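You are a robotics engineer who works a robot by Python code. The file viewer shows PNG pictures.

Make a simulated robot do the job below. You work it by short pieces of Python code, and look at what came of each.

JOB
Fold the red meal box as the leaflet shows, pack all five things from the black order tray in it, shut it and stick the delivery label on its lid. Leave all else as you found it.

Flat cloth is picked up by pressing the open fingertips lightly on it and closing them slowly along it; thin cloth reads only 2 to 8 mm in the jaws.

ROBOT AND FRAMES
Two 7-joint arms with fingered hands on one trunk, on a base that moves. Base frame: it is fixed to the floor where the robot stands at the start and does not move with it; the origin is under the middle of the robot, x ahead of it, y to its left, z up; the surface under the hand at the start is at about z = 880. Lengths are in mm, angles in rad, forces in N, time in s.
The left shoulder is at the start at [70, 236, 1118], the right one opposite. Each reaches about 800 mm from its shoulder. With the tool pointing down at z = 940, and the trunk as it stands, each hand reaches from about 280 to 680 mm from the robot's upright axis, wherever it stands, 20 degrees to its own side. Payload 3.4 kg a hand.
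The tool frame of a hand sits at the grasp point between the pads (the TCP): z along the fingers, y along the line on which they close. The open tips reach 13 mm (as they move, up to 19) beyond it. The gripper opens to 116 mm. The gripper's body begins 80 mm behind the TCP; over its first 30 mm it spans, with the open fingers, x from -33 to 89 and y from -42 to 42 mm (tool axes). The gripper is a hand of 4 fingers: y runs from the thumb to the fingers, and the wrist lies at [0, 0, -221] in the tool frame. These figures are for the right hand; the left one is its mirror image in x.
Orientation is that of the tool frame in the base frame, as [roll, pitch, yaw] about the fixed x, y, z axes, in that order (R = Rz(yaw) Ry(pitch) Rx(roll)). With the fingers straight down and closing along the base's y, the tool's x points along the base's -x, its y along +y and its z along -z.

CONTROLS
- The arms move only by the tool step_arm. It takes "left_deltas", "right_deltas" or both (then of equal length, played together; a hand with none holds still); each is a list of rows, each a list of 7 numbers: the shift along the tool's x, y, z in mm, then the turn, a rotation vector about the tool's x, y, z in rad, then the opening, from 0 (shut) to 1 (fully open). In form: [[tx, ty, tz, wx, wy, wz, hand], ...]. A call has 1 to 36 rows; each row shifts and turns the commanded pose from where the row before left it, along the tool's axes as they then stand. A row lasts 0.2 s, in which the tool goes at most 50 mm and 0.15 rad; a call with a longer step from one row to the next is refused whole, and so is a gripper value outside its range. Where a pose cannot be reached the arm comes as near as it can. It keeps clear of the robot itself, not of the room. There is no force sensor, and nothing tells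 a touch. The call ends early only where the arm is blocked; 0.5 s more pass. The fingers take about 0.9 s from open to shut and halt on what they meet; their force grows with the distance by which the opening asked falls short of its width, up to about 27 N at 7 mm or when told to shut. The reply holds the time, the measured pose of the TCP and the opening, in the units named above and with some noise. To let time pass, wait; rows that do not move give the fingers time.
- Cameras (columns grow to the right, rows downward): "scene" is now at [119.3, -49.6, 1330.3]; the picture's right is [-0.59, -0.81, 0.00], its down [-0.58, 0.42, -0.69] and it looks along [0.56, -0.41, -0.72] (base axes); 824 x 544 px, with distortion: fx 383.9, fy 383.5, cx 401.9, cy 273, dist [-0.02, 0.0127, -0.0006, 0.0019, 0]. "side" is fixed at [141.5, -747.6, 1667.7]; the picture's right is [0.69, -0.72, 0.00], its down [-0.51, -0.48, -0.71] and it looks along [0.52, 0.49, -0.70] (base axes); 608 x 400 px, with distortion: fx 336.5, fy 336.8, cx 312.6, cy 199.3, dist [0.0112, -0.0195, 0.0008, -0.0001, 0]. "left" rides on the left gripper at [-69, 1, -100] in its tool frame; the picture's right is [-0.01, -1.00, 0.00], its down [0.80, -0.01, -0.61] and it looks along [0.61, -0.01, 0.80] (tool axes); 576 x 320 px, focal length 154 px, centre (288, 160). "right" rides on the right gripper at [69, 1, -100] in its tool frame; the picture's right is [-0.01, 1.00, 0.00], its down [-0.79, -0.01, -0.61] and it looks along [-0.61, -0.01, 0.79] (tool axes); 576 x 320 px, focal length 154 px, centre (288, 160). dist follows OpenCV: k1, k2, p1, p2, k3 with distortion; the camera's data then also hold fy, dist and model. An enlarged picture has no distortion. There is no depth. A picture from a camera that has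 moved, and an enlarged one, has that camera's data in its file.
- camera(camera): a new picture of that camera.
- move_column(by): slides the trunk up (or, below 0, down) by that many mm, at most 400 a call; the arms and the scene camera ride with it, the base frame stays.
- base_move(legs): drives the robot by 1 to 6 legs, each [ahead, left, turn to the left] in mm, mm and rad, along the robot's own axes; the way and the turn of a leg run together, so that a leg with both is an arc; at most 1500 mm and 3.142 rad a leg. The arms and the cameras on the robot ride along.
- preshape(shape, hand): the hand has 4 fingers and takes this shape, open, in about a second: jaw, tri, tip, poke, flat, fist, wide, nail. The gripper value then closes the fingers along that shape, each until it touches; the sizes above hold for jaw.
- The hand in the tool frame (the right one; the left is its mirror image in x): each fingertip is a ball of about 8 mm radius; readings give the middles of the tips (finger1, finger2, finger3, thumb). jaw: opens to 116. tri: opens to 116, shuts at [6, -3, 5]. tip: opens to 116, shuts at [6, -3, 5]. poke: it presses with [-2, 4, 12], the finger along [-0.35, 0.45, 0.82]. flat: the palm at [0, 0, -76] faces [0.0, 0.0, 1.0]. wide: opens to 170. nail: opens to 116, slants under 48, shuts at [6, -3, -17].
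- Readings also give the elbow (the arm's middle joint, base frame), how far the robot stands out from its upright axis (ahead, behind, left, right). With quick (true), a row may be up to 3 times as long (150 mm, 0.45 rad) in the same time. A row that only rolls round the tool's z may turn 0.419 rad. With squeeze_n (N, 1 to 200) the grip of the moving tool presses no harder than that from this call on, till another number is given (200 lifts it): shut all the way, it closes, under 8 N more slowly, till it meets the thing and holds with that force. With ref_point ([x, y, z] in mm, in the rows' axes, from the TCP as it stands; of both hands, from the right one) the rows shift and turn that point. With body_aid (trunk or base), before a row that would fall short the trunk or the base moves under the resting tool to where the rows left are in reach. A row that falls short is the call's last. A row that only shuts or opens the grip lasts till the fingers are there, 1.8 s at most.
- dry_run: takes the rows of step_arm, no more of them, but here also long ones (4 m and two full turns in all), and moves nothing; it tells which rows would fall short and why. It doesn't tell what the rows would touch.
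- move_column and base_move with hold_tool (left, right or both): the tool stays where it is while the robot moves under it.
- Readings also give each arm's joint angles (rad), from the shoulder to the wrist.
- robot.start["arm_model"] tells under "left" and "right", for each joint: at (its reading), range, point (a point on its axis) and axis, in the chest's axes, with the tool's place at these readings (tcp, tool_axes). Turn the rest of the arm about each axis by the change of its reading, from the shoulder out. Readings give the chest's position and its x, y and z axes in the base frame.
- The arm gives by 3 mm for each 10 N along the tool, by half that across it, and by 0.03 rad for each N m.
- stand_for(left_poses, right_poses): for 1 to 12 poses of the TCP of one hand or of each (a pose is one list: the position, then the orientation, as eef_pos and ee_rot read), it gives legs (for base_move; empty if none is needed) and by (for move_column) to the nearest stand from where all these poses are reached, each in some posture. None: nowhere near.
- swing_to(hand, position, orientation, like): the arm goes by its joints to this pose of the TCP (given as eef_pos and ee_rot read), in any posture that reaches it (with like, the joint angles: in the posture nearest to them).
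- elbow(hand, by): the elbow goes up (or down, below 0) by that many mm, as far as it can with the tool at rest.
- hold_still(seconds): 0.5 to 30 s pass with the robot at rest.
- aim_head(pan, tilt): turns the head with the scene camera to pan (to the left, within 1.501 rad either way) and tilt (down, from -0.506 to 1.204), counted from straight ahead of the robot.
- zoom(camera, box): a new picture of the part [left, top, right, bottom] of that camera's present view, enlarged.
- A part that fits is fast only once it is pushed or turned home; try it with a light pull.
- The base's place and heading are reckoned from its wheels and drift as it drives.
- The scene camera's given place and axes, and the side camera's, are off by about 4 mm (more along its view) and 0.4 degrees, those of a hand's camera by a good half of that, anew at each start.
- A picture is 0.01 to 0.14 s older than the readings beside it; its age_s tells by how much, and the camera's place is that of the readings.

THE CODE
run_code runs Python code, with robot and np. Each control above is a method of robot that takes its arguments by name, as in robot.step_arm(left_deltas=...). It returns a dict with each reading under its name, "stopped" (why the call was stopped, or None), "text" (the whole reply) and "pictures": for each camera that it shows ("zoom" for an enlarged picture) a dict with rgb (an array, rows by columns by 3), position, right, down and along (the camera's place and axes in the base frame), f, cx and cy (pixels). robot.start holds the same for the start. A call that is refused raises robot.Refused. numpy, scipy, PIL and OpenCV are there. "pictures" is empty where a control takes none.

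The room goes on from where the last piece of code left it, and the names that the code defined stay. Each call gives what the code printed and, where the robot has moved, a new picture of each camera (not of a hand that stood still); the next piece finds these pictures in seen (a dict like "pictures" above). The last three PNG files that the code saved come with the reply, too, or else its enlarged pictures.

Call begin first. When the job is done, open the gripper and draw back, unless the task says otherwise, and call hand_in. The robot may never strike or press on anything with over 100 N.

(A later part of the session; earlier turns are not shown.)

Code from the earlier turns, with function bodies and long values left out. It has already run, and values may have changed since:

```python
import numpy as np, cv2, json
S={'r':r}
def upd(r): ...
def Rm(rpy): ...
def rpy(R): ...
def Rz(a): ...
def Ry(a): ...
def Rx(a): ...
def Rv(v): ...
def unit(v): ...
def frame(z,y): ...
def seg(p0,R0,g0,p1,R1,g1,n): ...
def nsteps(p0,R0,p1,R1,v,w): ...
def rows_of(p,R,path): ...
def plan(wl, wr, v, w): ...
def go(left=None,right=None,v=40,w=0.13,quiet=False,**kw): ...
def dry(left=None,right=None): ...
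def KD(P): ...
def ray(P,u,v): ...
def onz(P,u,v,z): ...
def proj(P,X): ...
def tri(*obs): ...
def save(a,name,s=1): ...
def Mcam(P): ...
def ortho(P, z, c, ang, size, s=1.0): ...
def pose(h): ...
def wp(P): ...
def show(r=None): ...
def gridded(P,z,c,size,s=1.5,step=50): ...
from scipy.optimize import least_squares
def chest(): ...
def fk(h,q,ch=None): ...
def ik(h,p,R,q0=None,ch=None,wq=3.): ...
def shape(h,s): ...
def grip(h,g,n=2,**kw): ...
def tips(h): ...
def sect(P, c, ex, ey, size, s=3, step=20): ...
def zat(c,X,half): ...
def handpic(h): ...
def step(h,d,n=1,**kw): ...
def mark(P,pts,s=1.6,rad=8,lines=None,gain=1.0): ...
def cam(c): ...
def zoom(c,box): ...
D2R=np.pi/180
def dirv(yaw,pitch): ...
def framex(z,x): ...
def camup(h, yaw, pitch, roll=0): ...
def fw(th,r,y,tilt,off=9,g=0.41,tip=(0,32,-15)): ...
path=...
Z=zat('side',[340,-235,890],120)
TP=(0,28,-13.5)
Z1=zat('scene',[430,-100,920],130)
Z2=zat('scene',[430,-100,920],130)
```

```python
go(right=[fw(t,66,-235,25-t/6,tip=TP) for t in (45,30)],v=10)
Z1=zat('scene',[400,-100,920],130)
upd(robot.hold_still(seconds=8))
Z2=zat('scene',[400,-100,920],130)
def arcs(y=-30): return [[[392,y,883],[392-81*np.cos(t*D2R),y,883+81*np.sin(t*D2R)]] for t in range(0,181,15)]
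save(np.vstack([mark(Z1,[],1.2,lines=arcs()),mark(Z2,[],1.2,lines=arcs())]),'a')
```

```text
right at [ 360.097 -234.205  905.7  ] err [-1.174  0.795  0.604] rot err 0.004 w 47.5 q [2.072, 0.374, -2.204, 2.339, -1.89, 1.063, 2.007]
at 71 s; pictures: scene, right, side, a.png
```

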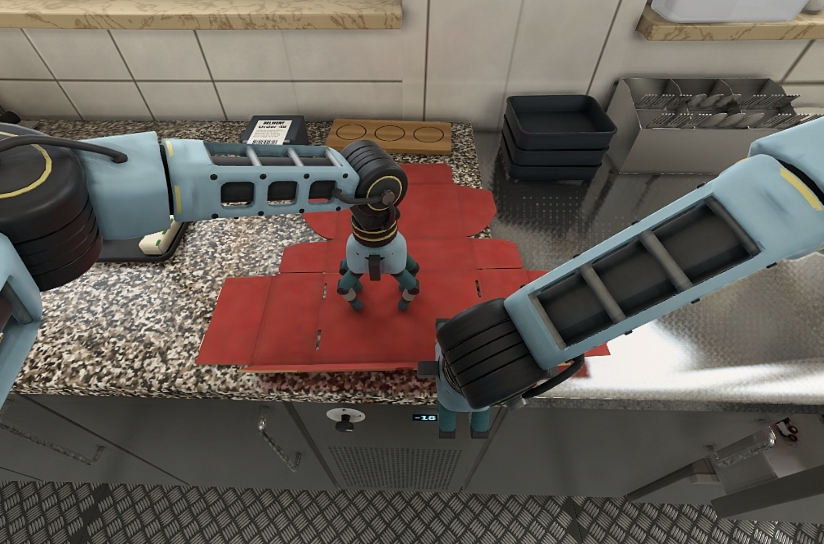

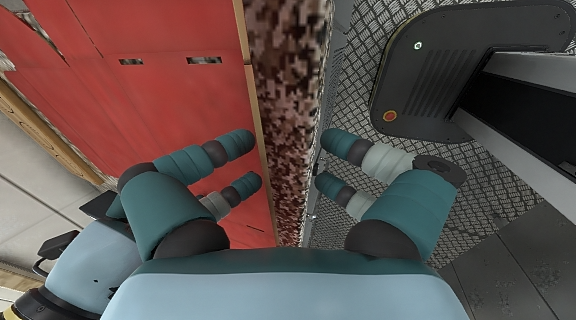

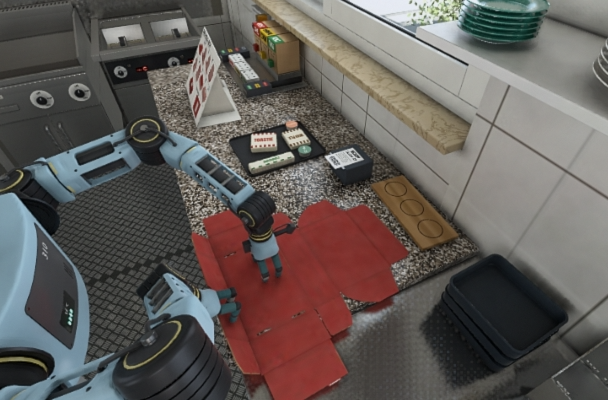

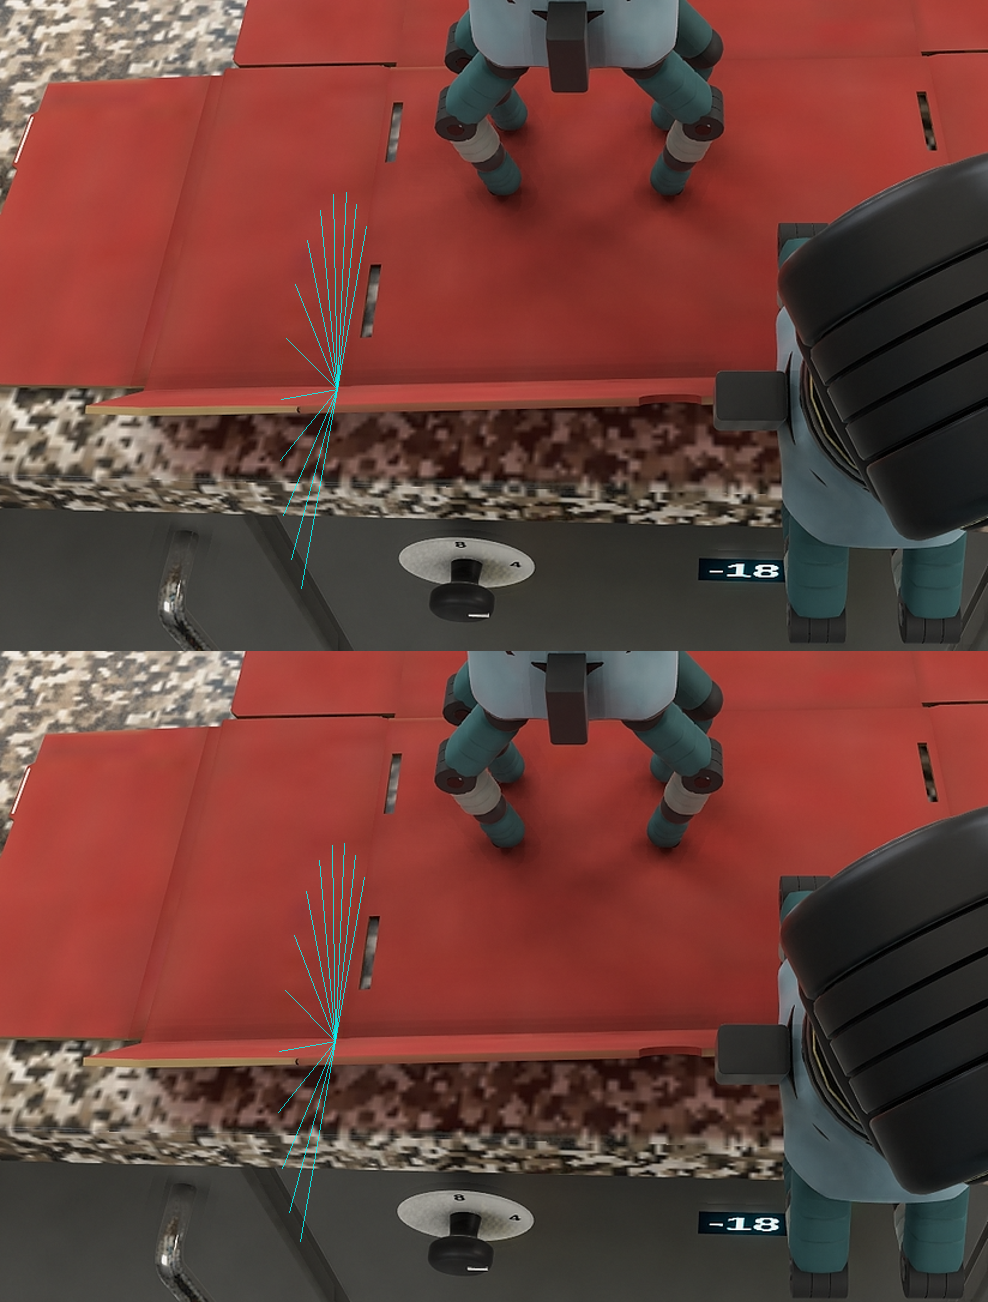

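```python
go(right=[fw(t,66,-240,20,tip=TP) for t in (45,60,75,90,105,120,130,138)],v=10)
Z1=zat('scene',[420,-100,920],130); print(tips('right'))
go(right=[fw(t,66,-240,20,tip=TP) for t in (120,105,90,75,68)],v=10)
Z2=zat('scene',[420,-100,920],130)
save(np.vstack([mark(Z1,[],1.2,lines=arcs(-34)),mark(Z2,[],1.2,lines=arcs(-34))]),'a')
```

```text
right at [ 464.744 -238.017  931.6  ] err [-1.21   1.983  0.858] rot err 0.007 w 47.4 q [2.053, 0.422, -2.187, 2.0, -1.702, 1.016, 1.574]
[[ 433.469 -256.916  935.11 ]
 [ 432.823 -219.319  934.808]
 [ 486.249 -219.202  953.8  ]
 [ 486.912 -256.495  954.639]]
right at [ 391.237 -241.732  937.   ] err [ 1.377 -1.732 -0.713] rot err 0.007 w 47.6 q [2.135, 0.456, -2.178, 2.279, -1.77, 1.059, 1.824]
at 77 s; pictures: scene, right, side, a.png
```

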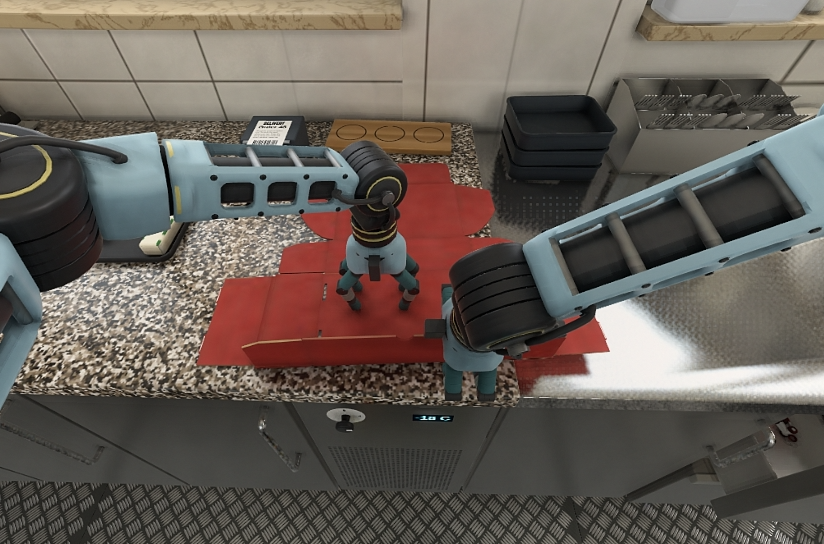

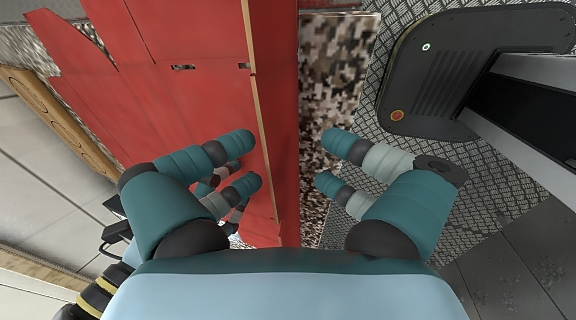

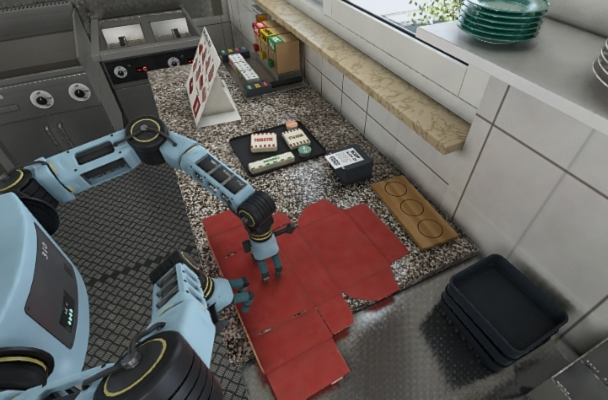

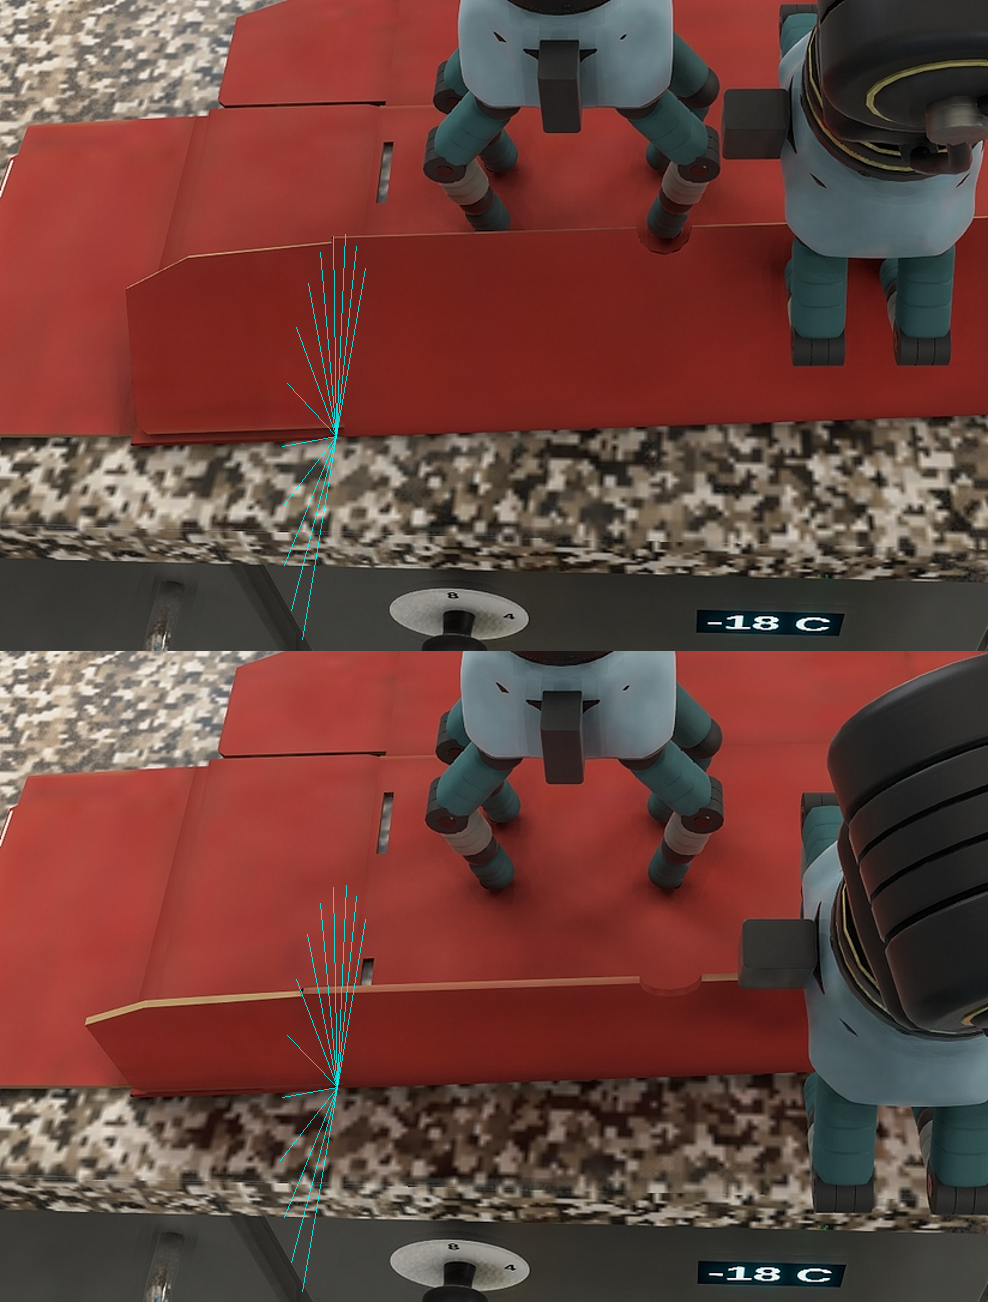

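```python
p,R=pose('right'); go(right=(p+[5,0,40],R),v=15); PR1=cam('right')
go(right=[(p+[5,0,80],R),([400,-470,1030],framex(dirv(70,60),[0.3,-1,0]))]); PR2=cam('right')
# box model: box frame origin at base centre, X to the back, Y to the left
HX,HY,WH=88.,133.,81.
def T(R=np.eye(3),t=(0,0,0)):
    M=np.eye(4); M[:3,:3]=R; M[:3,3]=t; return M
def hinge(t,yaw,a): return T(Rz(yaw*D2R),t)@T(Ry(-a*D2R))   # child: +x away from the hinge, +z inner face
BX=dict(x=480.,y=-162.,yaw=0.,F=87.,B=0.,lid=0.,tuck=0.,wL=0.,wR=0.,eFL=0.,eFR=0.,eBL=0.,eBR=0.,sL=0.,sR=0.,tL=0.,tR=0.,iL=0.,iR=0.,z=883.)
def frames(b):
    M={}; M['base']=T(Rz(b['yaw']*D2R),(b['x'],b['y'],b['z']))
    M['F']=M['base']@hinge((-HX,0,0),180,b['F']); M['B']=M['base']@hinge((HX,0,0),0,b['B'])
    M['eFL']=M['F']@hinge((0,-131,0),-90,b['eFL']); M['eFR']=M['F']@hinge((0,131,0),90,b['eFR'])
    M['eBL']=M['B']@hinge((0,131,0),90,b['eBL']); M['eBR']=M['B']@hinge((0,-131,0),-90,b['eBR'])
    M['lid']=M['B']@hinge((WH,0,0),0,b['lid']); M['tuck']=M['lid']@hinge((173,0,0),0,b['tuck'])
    M['wL']=M['lid']@hinge((0,123.5,0),90,b['wL']); M['wR']=M['lid']@hinge((0,-123.5,0),-90,b['wR'])
    for s,k in (('L',1),('R',-1)):
        M['s'+s]=M['base']@hinge((0,k*HY,0),90*k,b['s'+s]); M['t'+s]=M['s'+s]@hinge((82,0,0),0,b['t'+s]); M['i'+s]=M['t'+s]@hinge((6,0,0),0,b['i'+s])
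    return M
rect=lambda l,w:[(0,-w),(l,-w),(l,w),(0,w)]
ear=[(0,3),(82,3),(82,63),(56,76),(0,79)]; wing=[(0,3),(20,9),(38,24),(55,48),(72,76),(72,141),(0,168)]
neg=lambda L:[(a,-b) for a,b in L]
POLY={'base':[(-HX,-HY),(HX,-HY),(HX,HY),(-HX,HY)],'F':rect(WH,131),'B':rect(WH,131),'eFL':ear,'eFR':neg(ear),'eBL':neg(ear),'eBR':ear,'lid':rect(173,123.5),
 'tuck':[(0,-119),(62,-119),(73,-114),(77,-103),(77,103),(73,114),(62,119),(0,119)],'wL':neg(wing),'wR':wing,'sL':rect(82,88),'sR':rect(82,88),'tL':rect(6,85),'tR':rect(6,85),'iL':rect(80,83),'iR':rect(80,83)}
def bp(k,u,v,w=0,b=None): return (frames(b or BX)[k]@[u,v,w,1])[:3]
def outline(b=None,keys=None):
    M=frames(b or BX); return [[(M[k]@[u,v,0,1])[:3] for u,v in P+P[:1]] for k,P in POLY.items() if not keys or k in keys]
def fit(obs,free,b=None):
    # obs: (P,u,v,panel,pu,pv[,w]) pixels in the unscaled picture
    b=b if b is not None else BX; x0=np.array([b[k] for k in free])
    def f(x):
        c=dict(b); c.update(zip(free,x)); out=[]
        for o in obs:
            X=bp(*o[3:6],o[6] if len(o)>6 else 0,b=c); out+=list((proj(o[0],X)[0]-o[1:3])*np.linalg.norm(X-o[0]['position'])/o[0]['f'])
        return np.r_[out,0.01*(x-x0)]
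    s=least_squares(f,x0); b.update(zip(free,map(float,s.x))); print({k:round(b[k],1) for k in free},'res mm',s.fun[:2*len(obs)].round(1))
ZA=zoom('scene',[185,150,625,440]); save(mark(ZA,[],1.6,lines=outline()),'a')
save(np.vstack([PR1['rgb'],PR2['rgb']]),'b',2)
```

```text
right at [ 398.061 -241.248  976.   ] err [ 1.824  0.484 -1.   ] rot err 0.001 w 47.6 q [2.217, 0.499, -2.115, 2.269, -1.623, 1.1, 1.717]
right at [ 398.863 -472.172 1030.2  ] err [-1.137 -2.172  0.2  ] rot err 0.004 w 47.6 q [2.297, 1.669, -2.115, 2.098, -1.176, 1.374, 0.084]
at 80 s; pictures: scene, right, side, a.png, b.png
```

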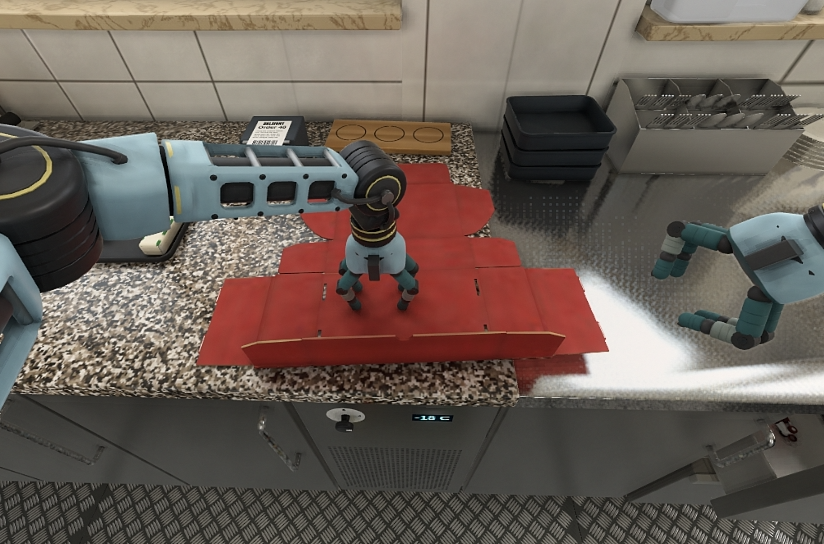

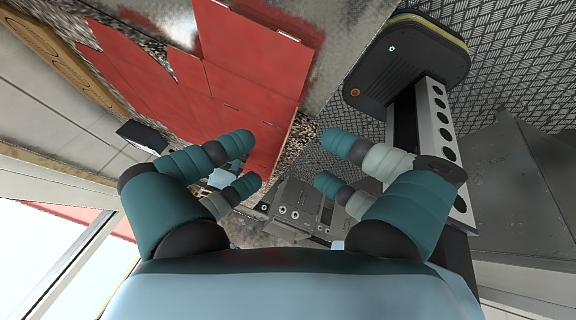

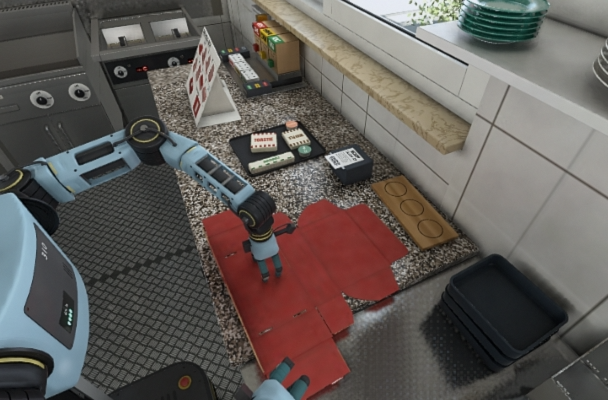

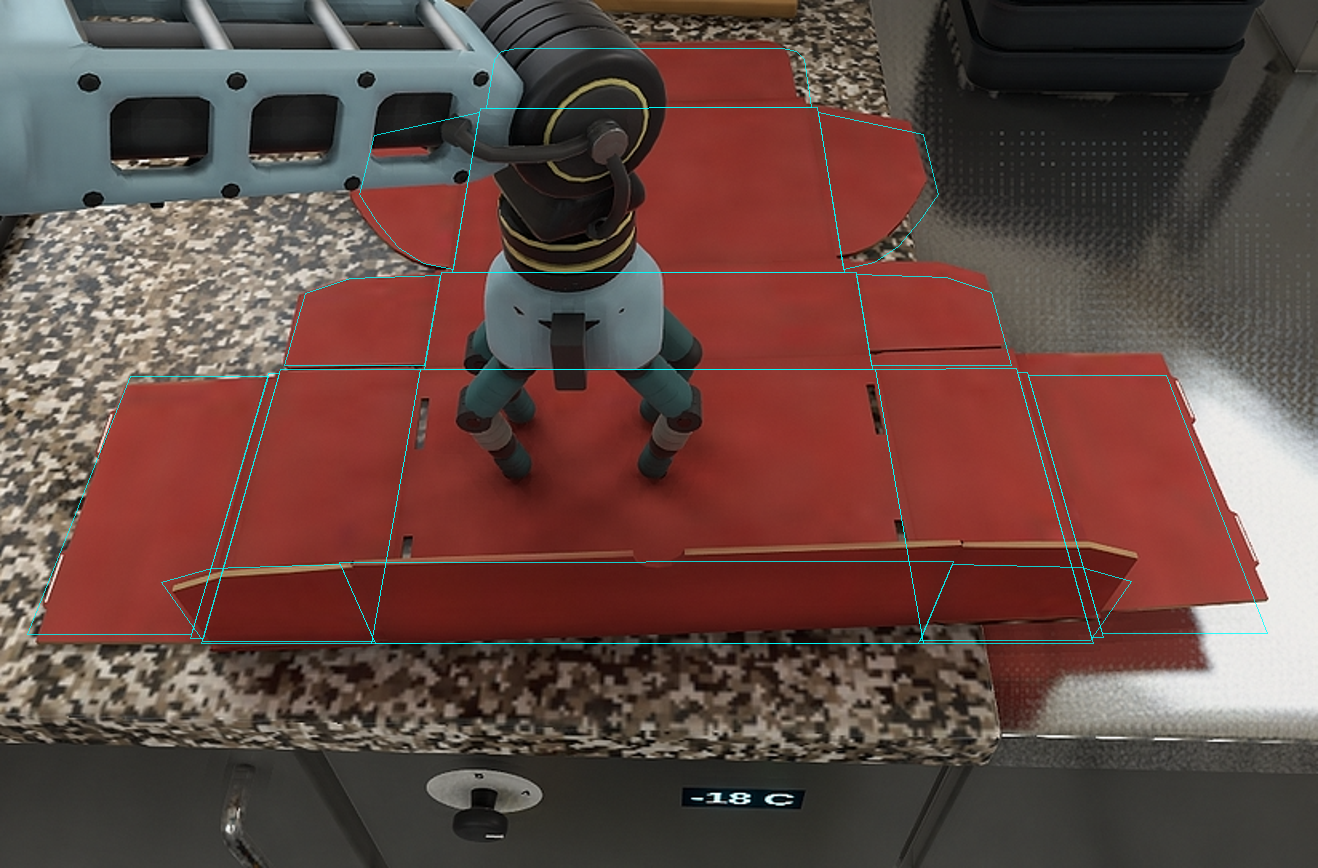

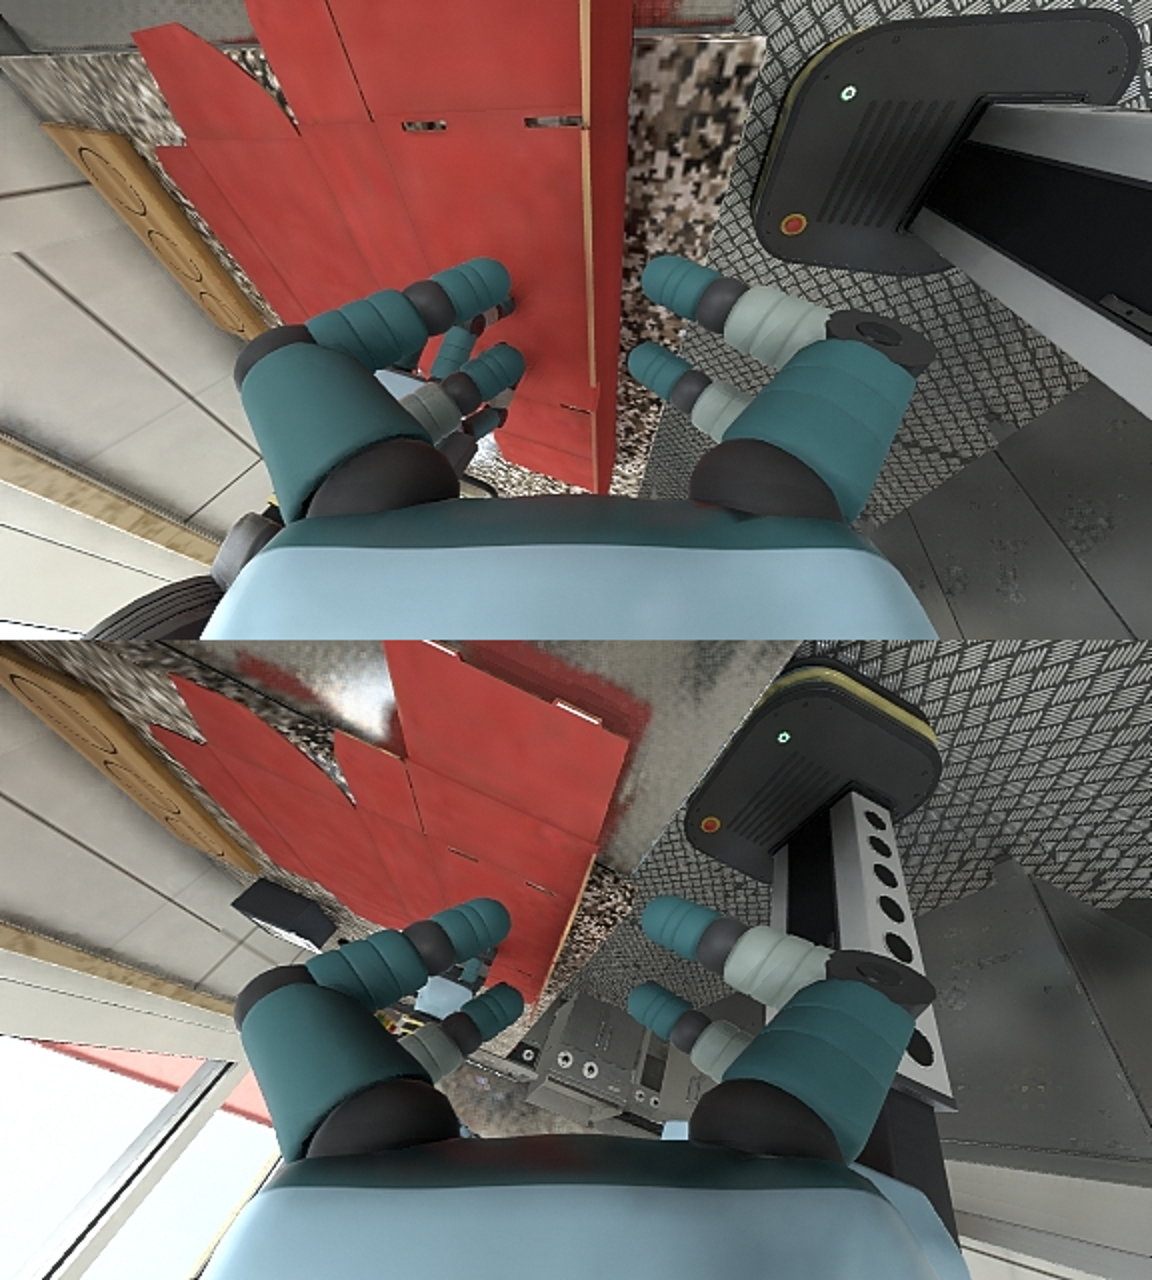

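```python
def O(P,s,*L): return [(P,(u+.5)/s-.5,(v+.5)/s-.5,*rest) for (u,v,*rest) in L]
fit(O(ZA,1.6,(34,643,'iL',80,83),(130,378,'iL',80,-83),(1162,355,'iR',80,83),(1268,599,'iR',80,-83),(873,353,'base',88,-131),(352,564,'F',81,-131),(962,543,'F',81,131)),['x','y','yaw','F'])
X,e=tri((PR1,848/2,93/2),(PR2,783/2,(737-640)/2)); print('led',X,e)
X2,e=tri((PR1,793/2,224/2),(PR2,710/2,(824-640)/2)); print('estop',X2,e)
for uv in [(752,215),(765,150),(785,85)]: print(onz(PR1,uv[0]/2,uv[1]/2,X[2]),onz(PR1,uv[0]/2,uv[1]/2,X[2]-80))
print('granite corner',tri((PR1,762/2,36/2),(ZA,997/1.6,742/1.6)))
print('edge', onz(ZA,985/1.6,630/1.6,882),onz(ZA,915/1.6,255/1.6,882), onz(ZA,600/1.6,738/1.6,882), onz(ZA,600/1.6,758/1.6,850))
```

```text
{'x': 486.6, 'y': -165.5, 'yaw': 1.9, 'F': 85.3} res mm [ 1.9 -1.4 -0.1  1.4 -2.5 -0.9 -0.2  2.2 -1.6  1.   1.  -0.8  1.2  0.6]
led [ 133.237 -287.829  234.71 ] [1.1, 1.1]
estop [132.48  -41.232 233.185] [1.0, 1.0]
[222.464 -53.578 234.71 ] [209.112 -29.032 154.71 ]
[ 238.697 -190.701  234.71 ] [ 226.898 -179.279  154.71 ]
[ 239.777 -301.131  234.71 ] [ 228.082 -300.277  154.71 ]
granite corner (array([ 347.795, -325.129,  870.584]), [0.1, 0.1])
edge [ 399.29  -326.916  882.   ] [ 665.426 -333.396  882.   ] [ 344.984 -141.008  882.   ] [ 348.821 -139.75   850.   ]
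at 80 s; pictures: none, as the robot has not moved
```

```python
step('left',[0,0,2])
p,R=pose('left'); c=np.array([BX['x'],BX['y'],p[2]]); Q=Rz(-1.9*D2R)
go(left=(np.array([428,-207,p[2]])+Q@(p-c),Q@R),v=6)
BX.update(x=428,y=-207,yaw=0)
ZA=zoom('scene',[205,170,690,490]); save(mark(ZA,[],1.6,lines=outline()),'a')
```

```text
left at [ 453.928 -169.648  897.4  ] err [1.053 1.697 0.9  ] rot err 0.008 w 57.6 q [1.752, 0.199, -1.969, 1.545, -1.372, 1.22, -0.325]
at 84 s; pictures: scene, left, side, a.png
```

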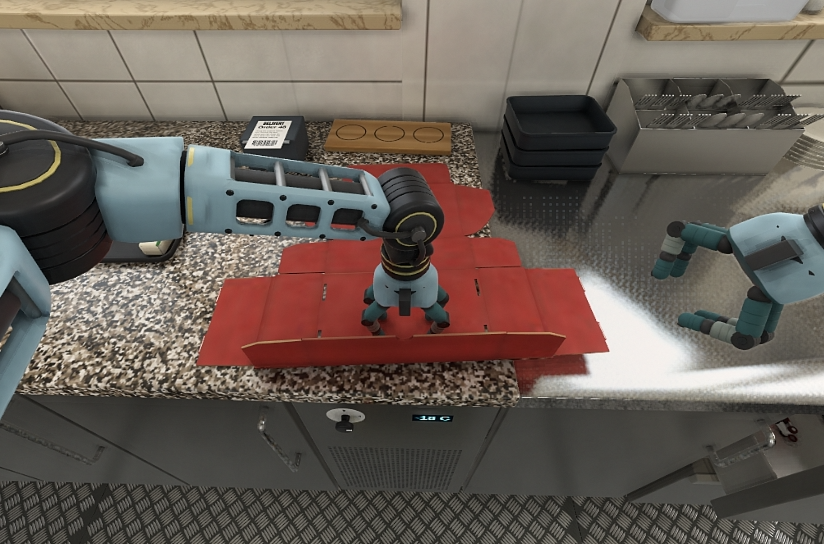

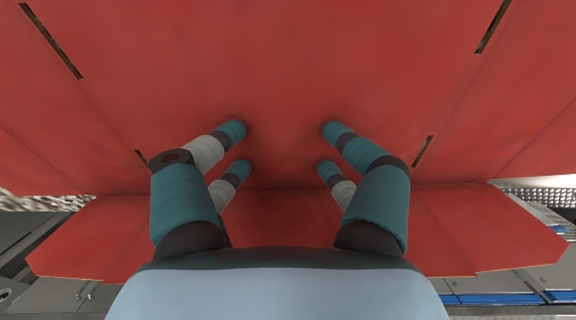

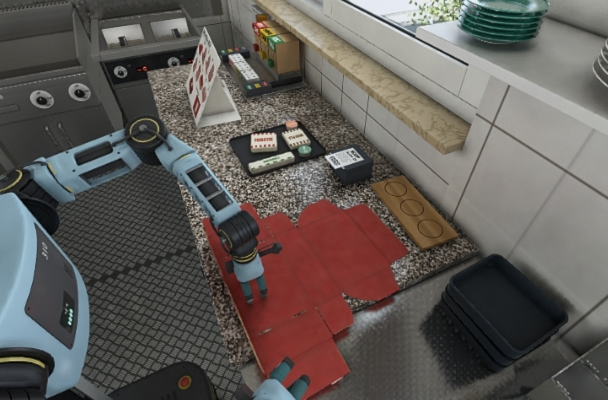

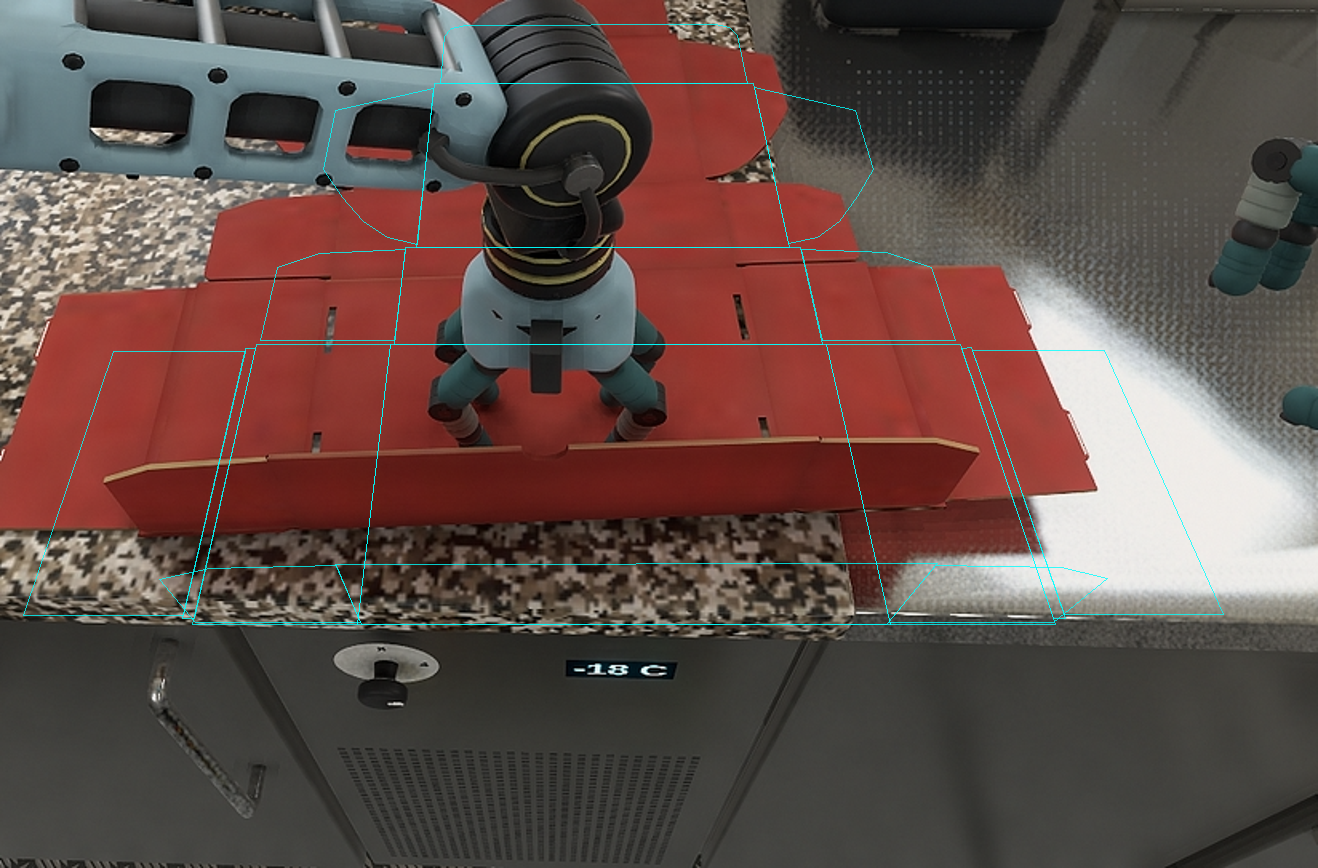

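```python
BX.update(x=486.6,y=-165.5,yaw=1.9)
def avg(h,n=4):
    ps=[]
    for i in range(n):
        cam('left'); ps.append(pose(h)[0])
    return np.mean(ps,0),np.std(ps,0)
print('now',avg('left'))
step('left',[0,0,10]); print('up10',avg('left'))
step('left',[0,0,-14],2); print('down14',avg('left'),S['r']['left_fingertips'])
step('left',[0,0,0]); print('zero',avg('left'))
step('left',[0,0,14],2); print('up14',avg('left'))
```

```text
now (array([ 453.928, -169.648,  897.4  ]), array([0., 0., 0.]))
up10 (array([ 452.91 , -171.276,  903.7  ]), array([0., 0., 0.]))
down14 (array([ 451.834, -171.229,  896.1  ]), array([0., 0., 0.])) [[-19.1, 36.7, 3.3], [18.5, 36.5, 3.7], [18.9, -37.1, 4.4], [-19.4, -37.1, 4.5]]
zero (array([ 451.834, -171.229,  896.3  ]), array([0., 0., 0.]))
up14 (array([ 452.259, -172.14 ,  902.6  ]), array([0., 0., 0.]))
at 87 s; pictures: scene, left, side
```

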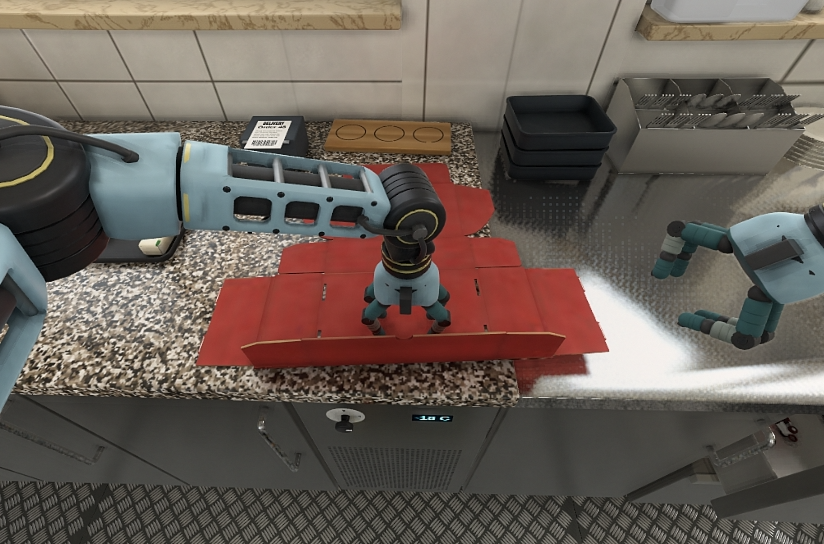

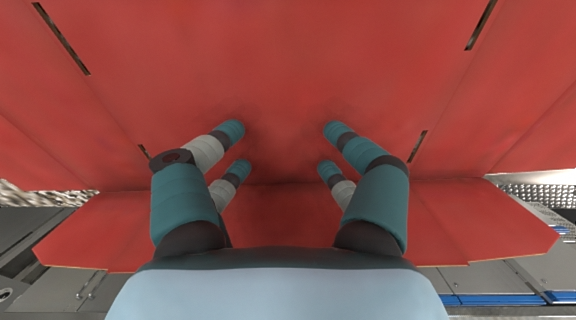

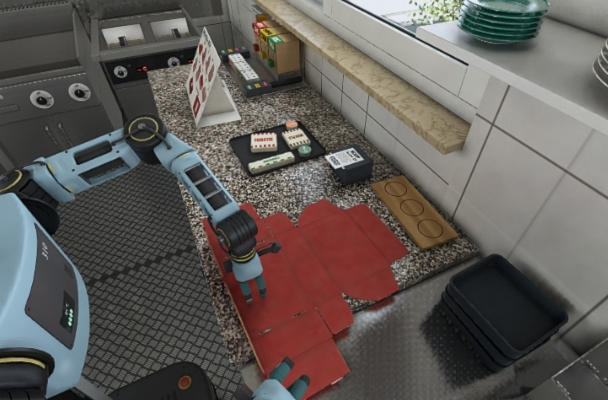

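```python
def Rdown(camdir,h):
    a=camdir*D2R; c=np.array([np.cos(a),np.sin(a),0]); return framex([0,0,-1],c if h=='right' else -c)
R1=Rdown(90+1.9,'left'); w=bp('F',48,0)
print(w)
go(left=[([465,-168,1005],None,0.4),([w[0],w[1],1010],R1,0.4),([w[0],w[1],w[2]+5],R1,0.4)],v=30)
grip('left',0,squeeze_n=12); print(S['r']['left_width'],S['r']['left_fingertips'])
b2=dict(BX); b2.update(x=428,y=-207,yaw=0); w2=bp('F',48,0,b=b2)
p,R=pose('left')
go(left=(p+w2-w,Rz(-1.9*D2R)@R),v=6)
BX.update(x=428,y=-207,yaw=0)
ZA=zoom('scene',[205,170,690,490]); save(mark(ZA,[],1.6,lines=outline()),'a')
```

```text
[ 394.678 -168.549  930.835]
left at [ 393.365 -167.662  935.4  ] err [-1.313  0.888 -0.435] rot err 0.006 w 47.0 q [2.019, 0.209, -2.073, 1.822, -1.201, 1.108, 1.443]
1.9 [[-19.1, 5.7, 4.0], [18.6, 5.9, 4.0], [18.6, -7.5, 2.9], [-18.9, -8.3, 3.7]]
left at [ 337.006 -207.011  935.4  ] err [ 2.164 -0.837  0.2  ] rot err 0.004 w 1.4 q [2.065, 0.082, -2.025, 1.909, -1.187, 1.063, 1.611]
at 97 s; pictures: scene, left, side, a.png
```

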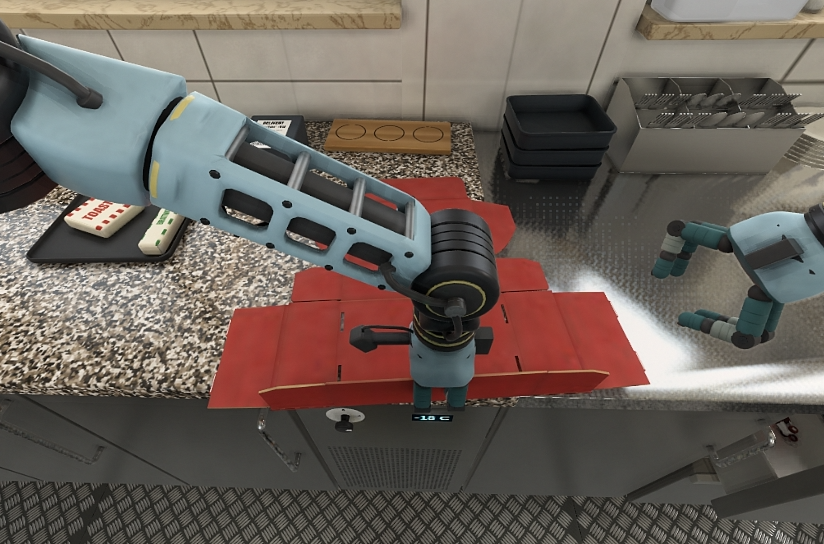

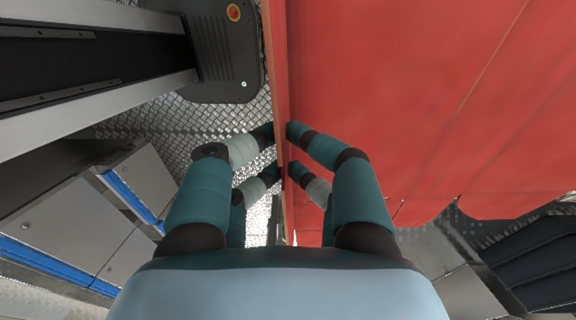

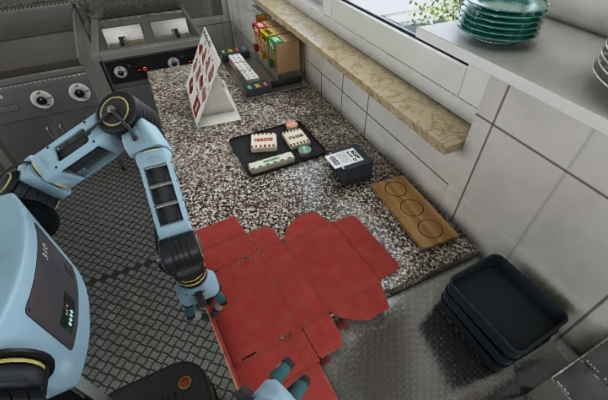

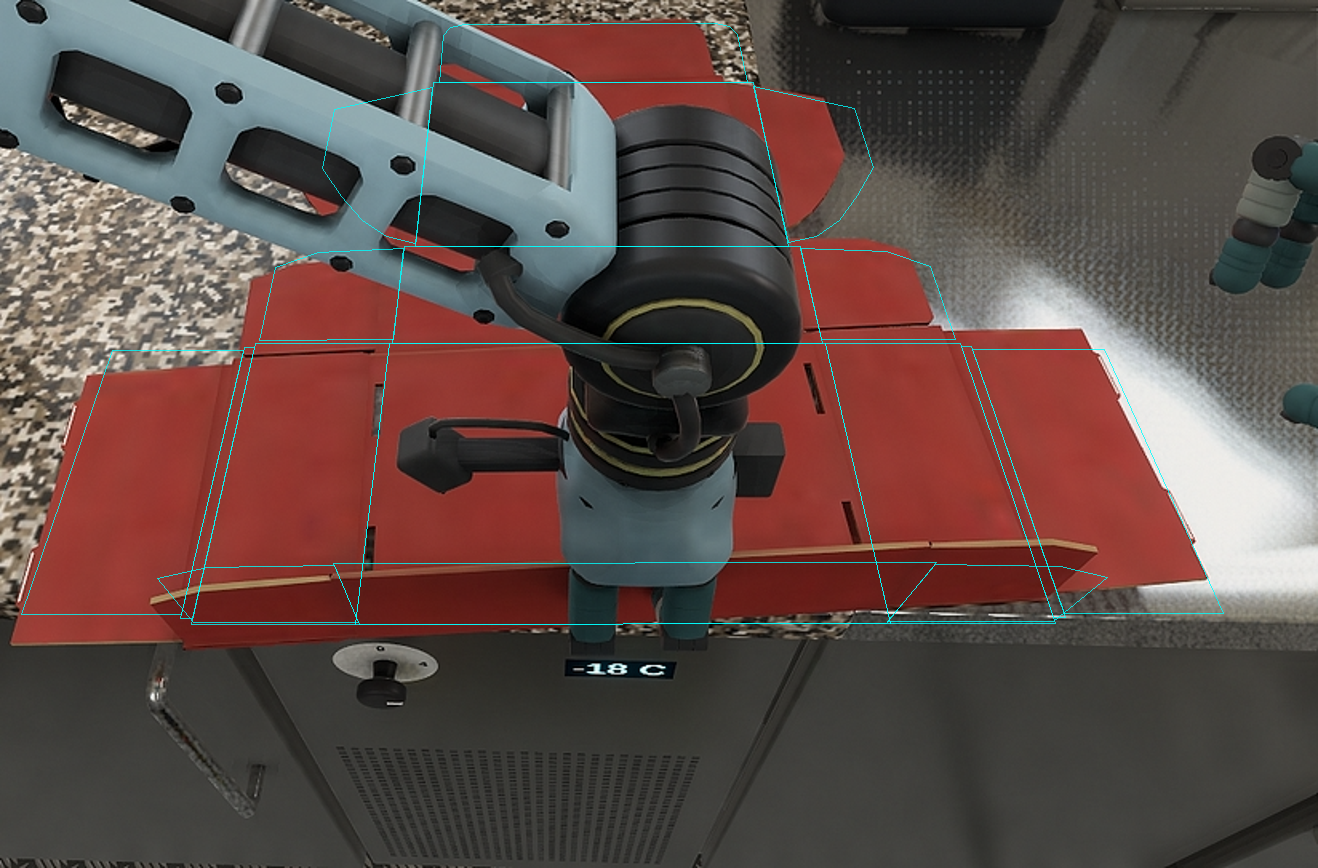

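```python
p,R=pose('left'); go(left=(p+[0,-3,0],Rz(-5*D2R)@R),v=6,w=0.02)
grip('left',0.35,squeeze_n=200)
p,R=pose('left'); go(left=[(p+[0,0,70],R),([400,60,1040],framex(dirv(-90,60),[0,-1,0]))])
ZA=zoom('scene',[205,170,690,490]); save(mark(ZA,[],1.6,lines=outline()),'a')
```

```text
left at [ 337.677 -209.531  936.6  ] err [0.671 0.48  1.2  ] rot err 0.000 w 1.1 q [2.051, 0.077, -2.014, 1.895, -1.192, 1.077, 1.524]
left at [ 397.967   61.447 1038.5  ] err [-2.033  1.447 -1.5  ] rot err 0.006 w 40.9 q [2.1, 1.401, -1.97, 2.065, -1.011, 1.318, 0.609]
at 102 s; pictures: scene, left, side, a.png
```

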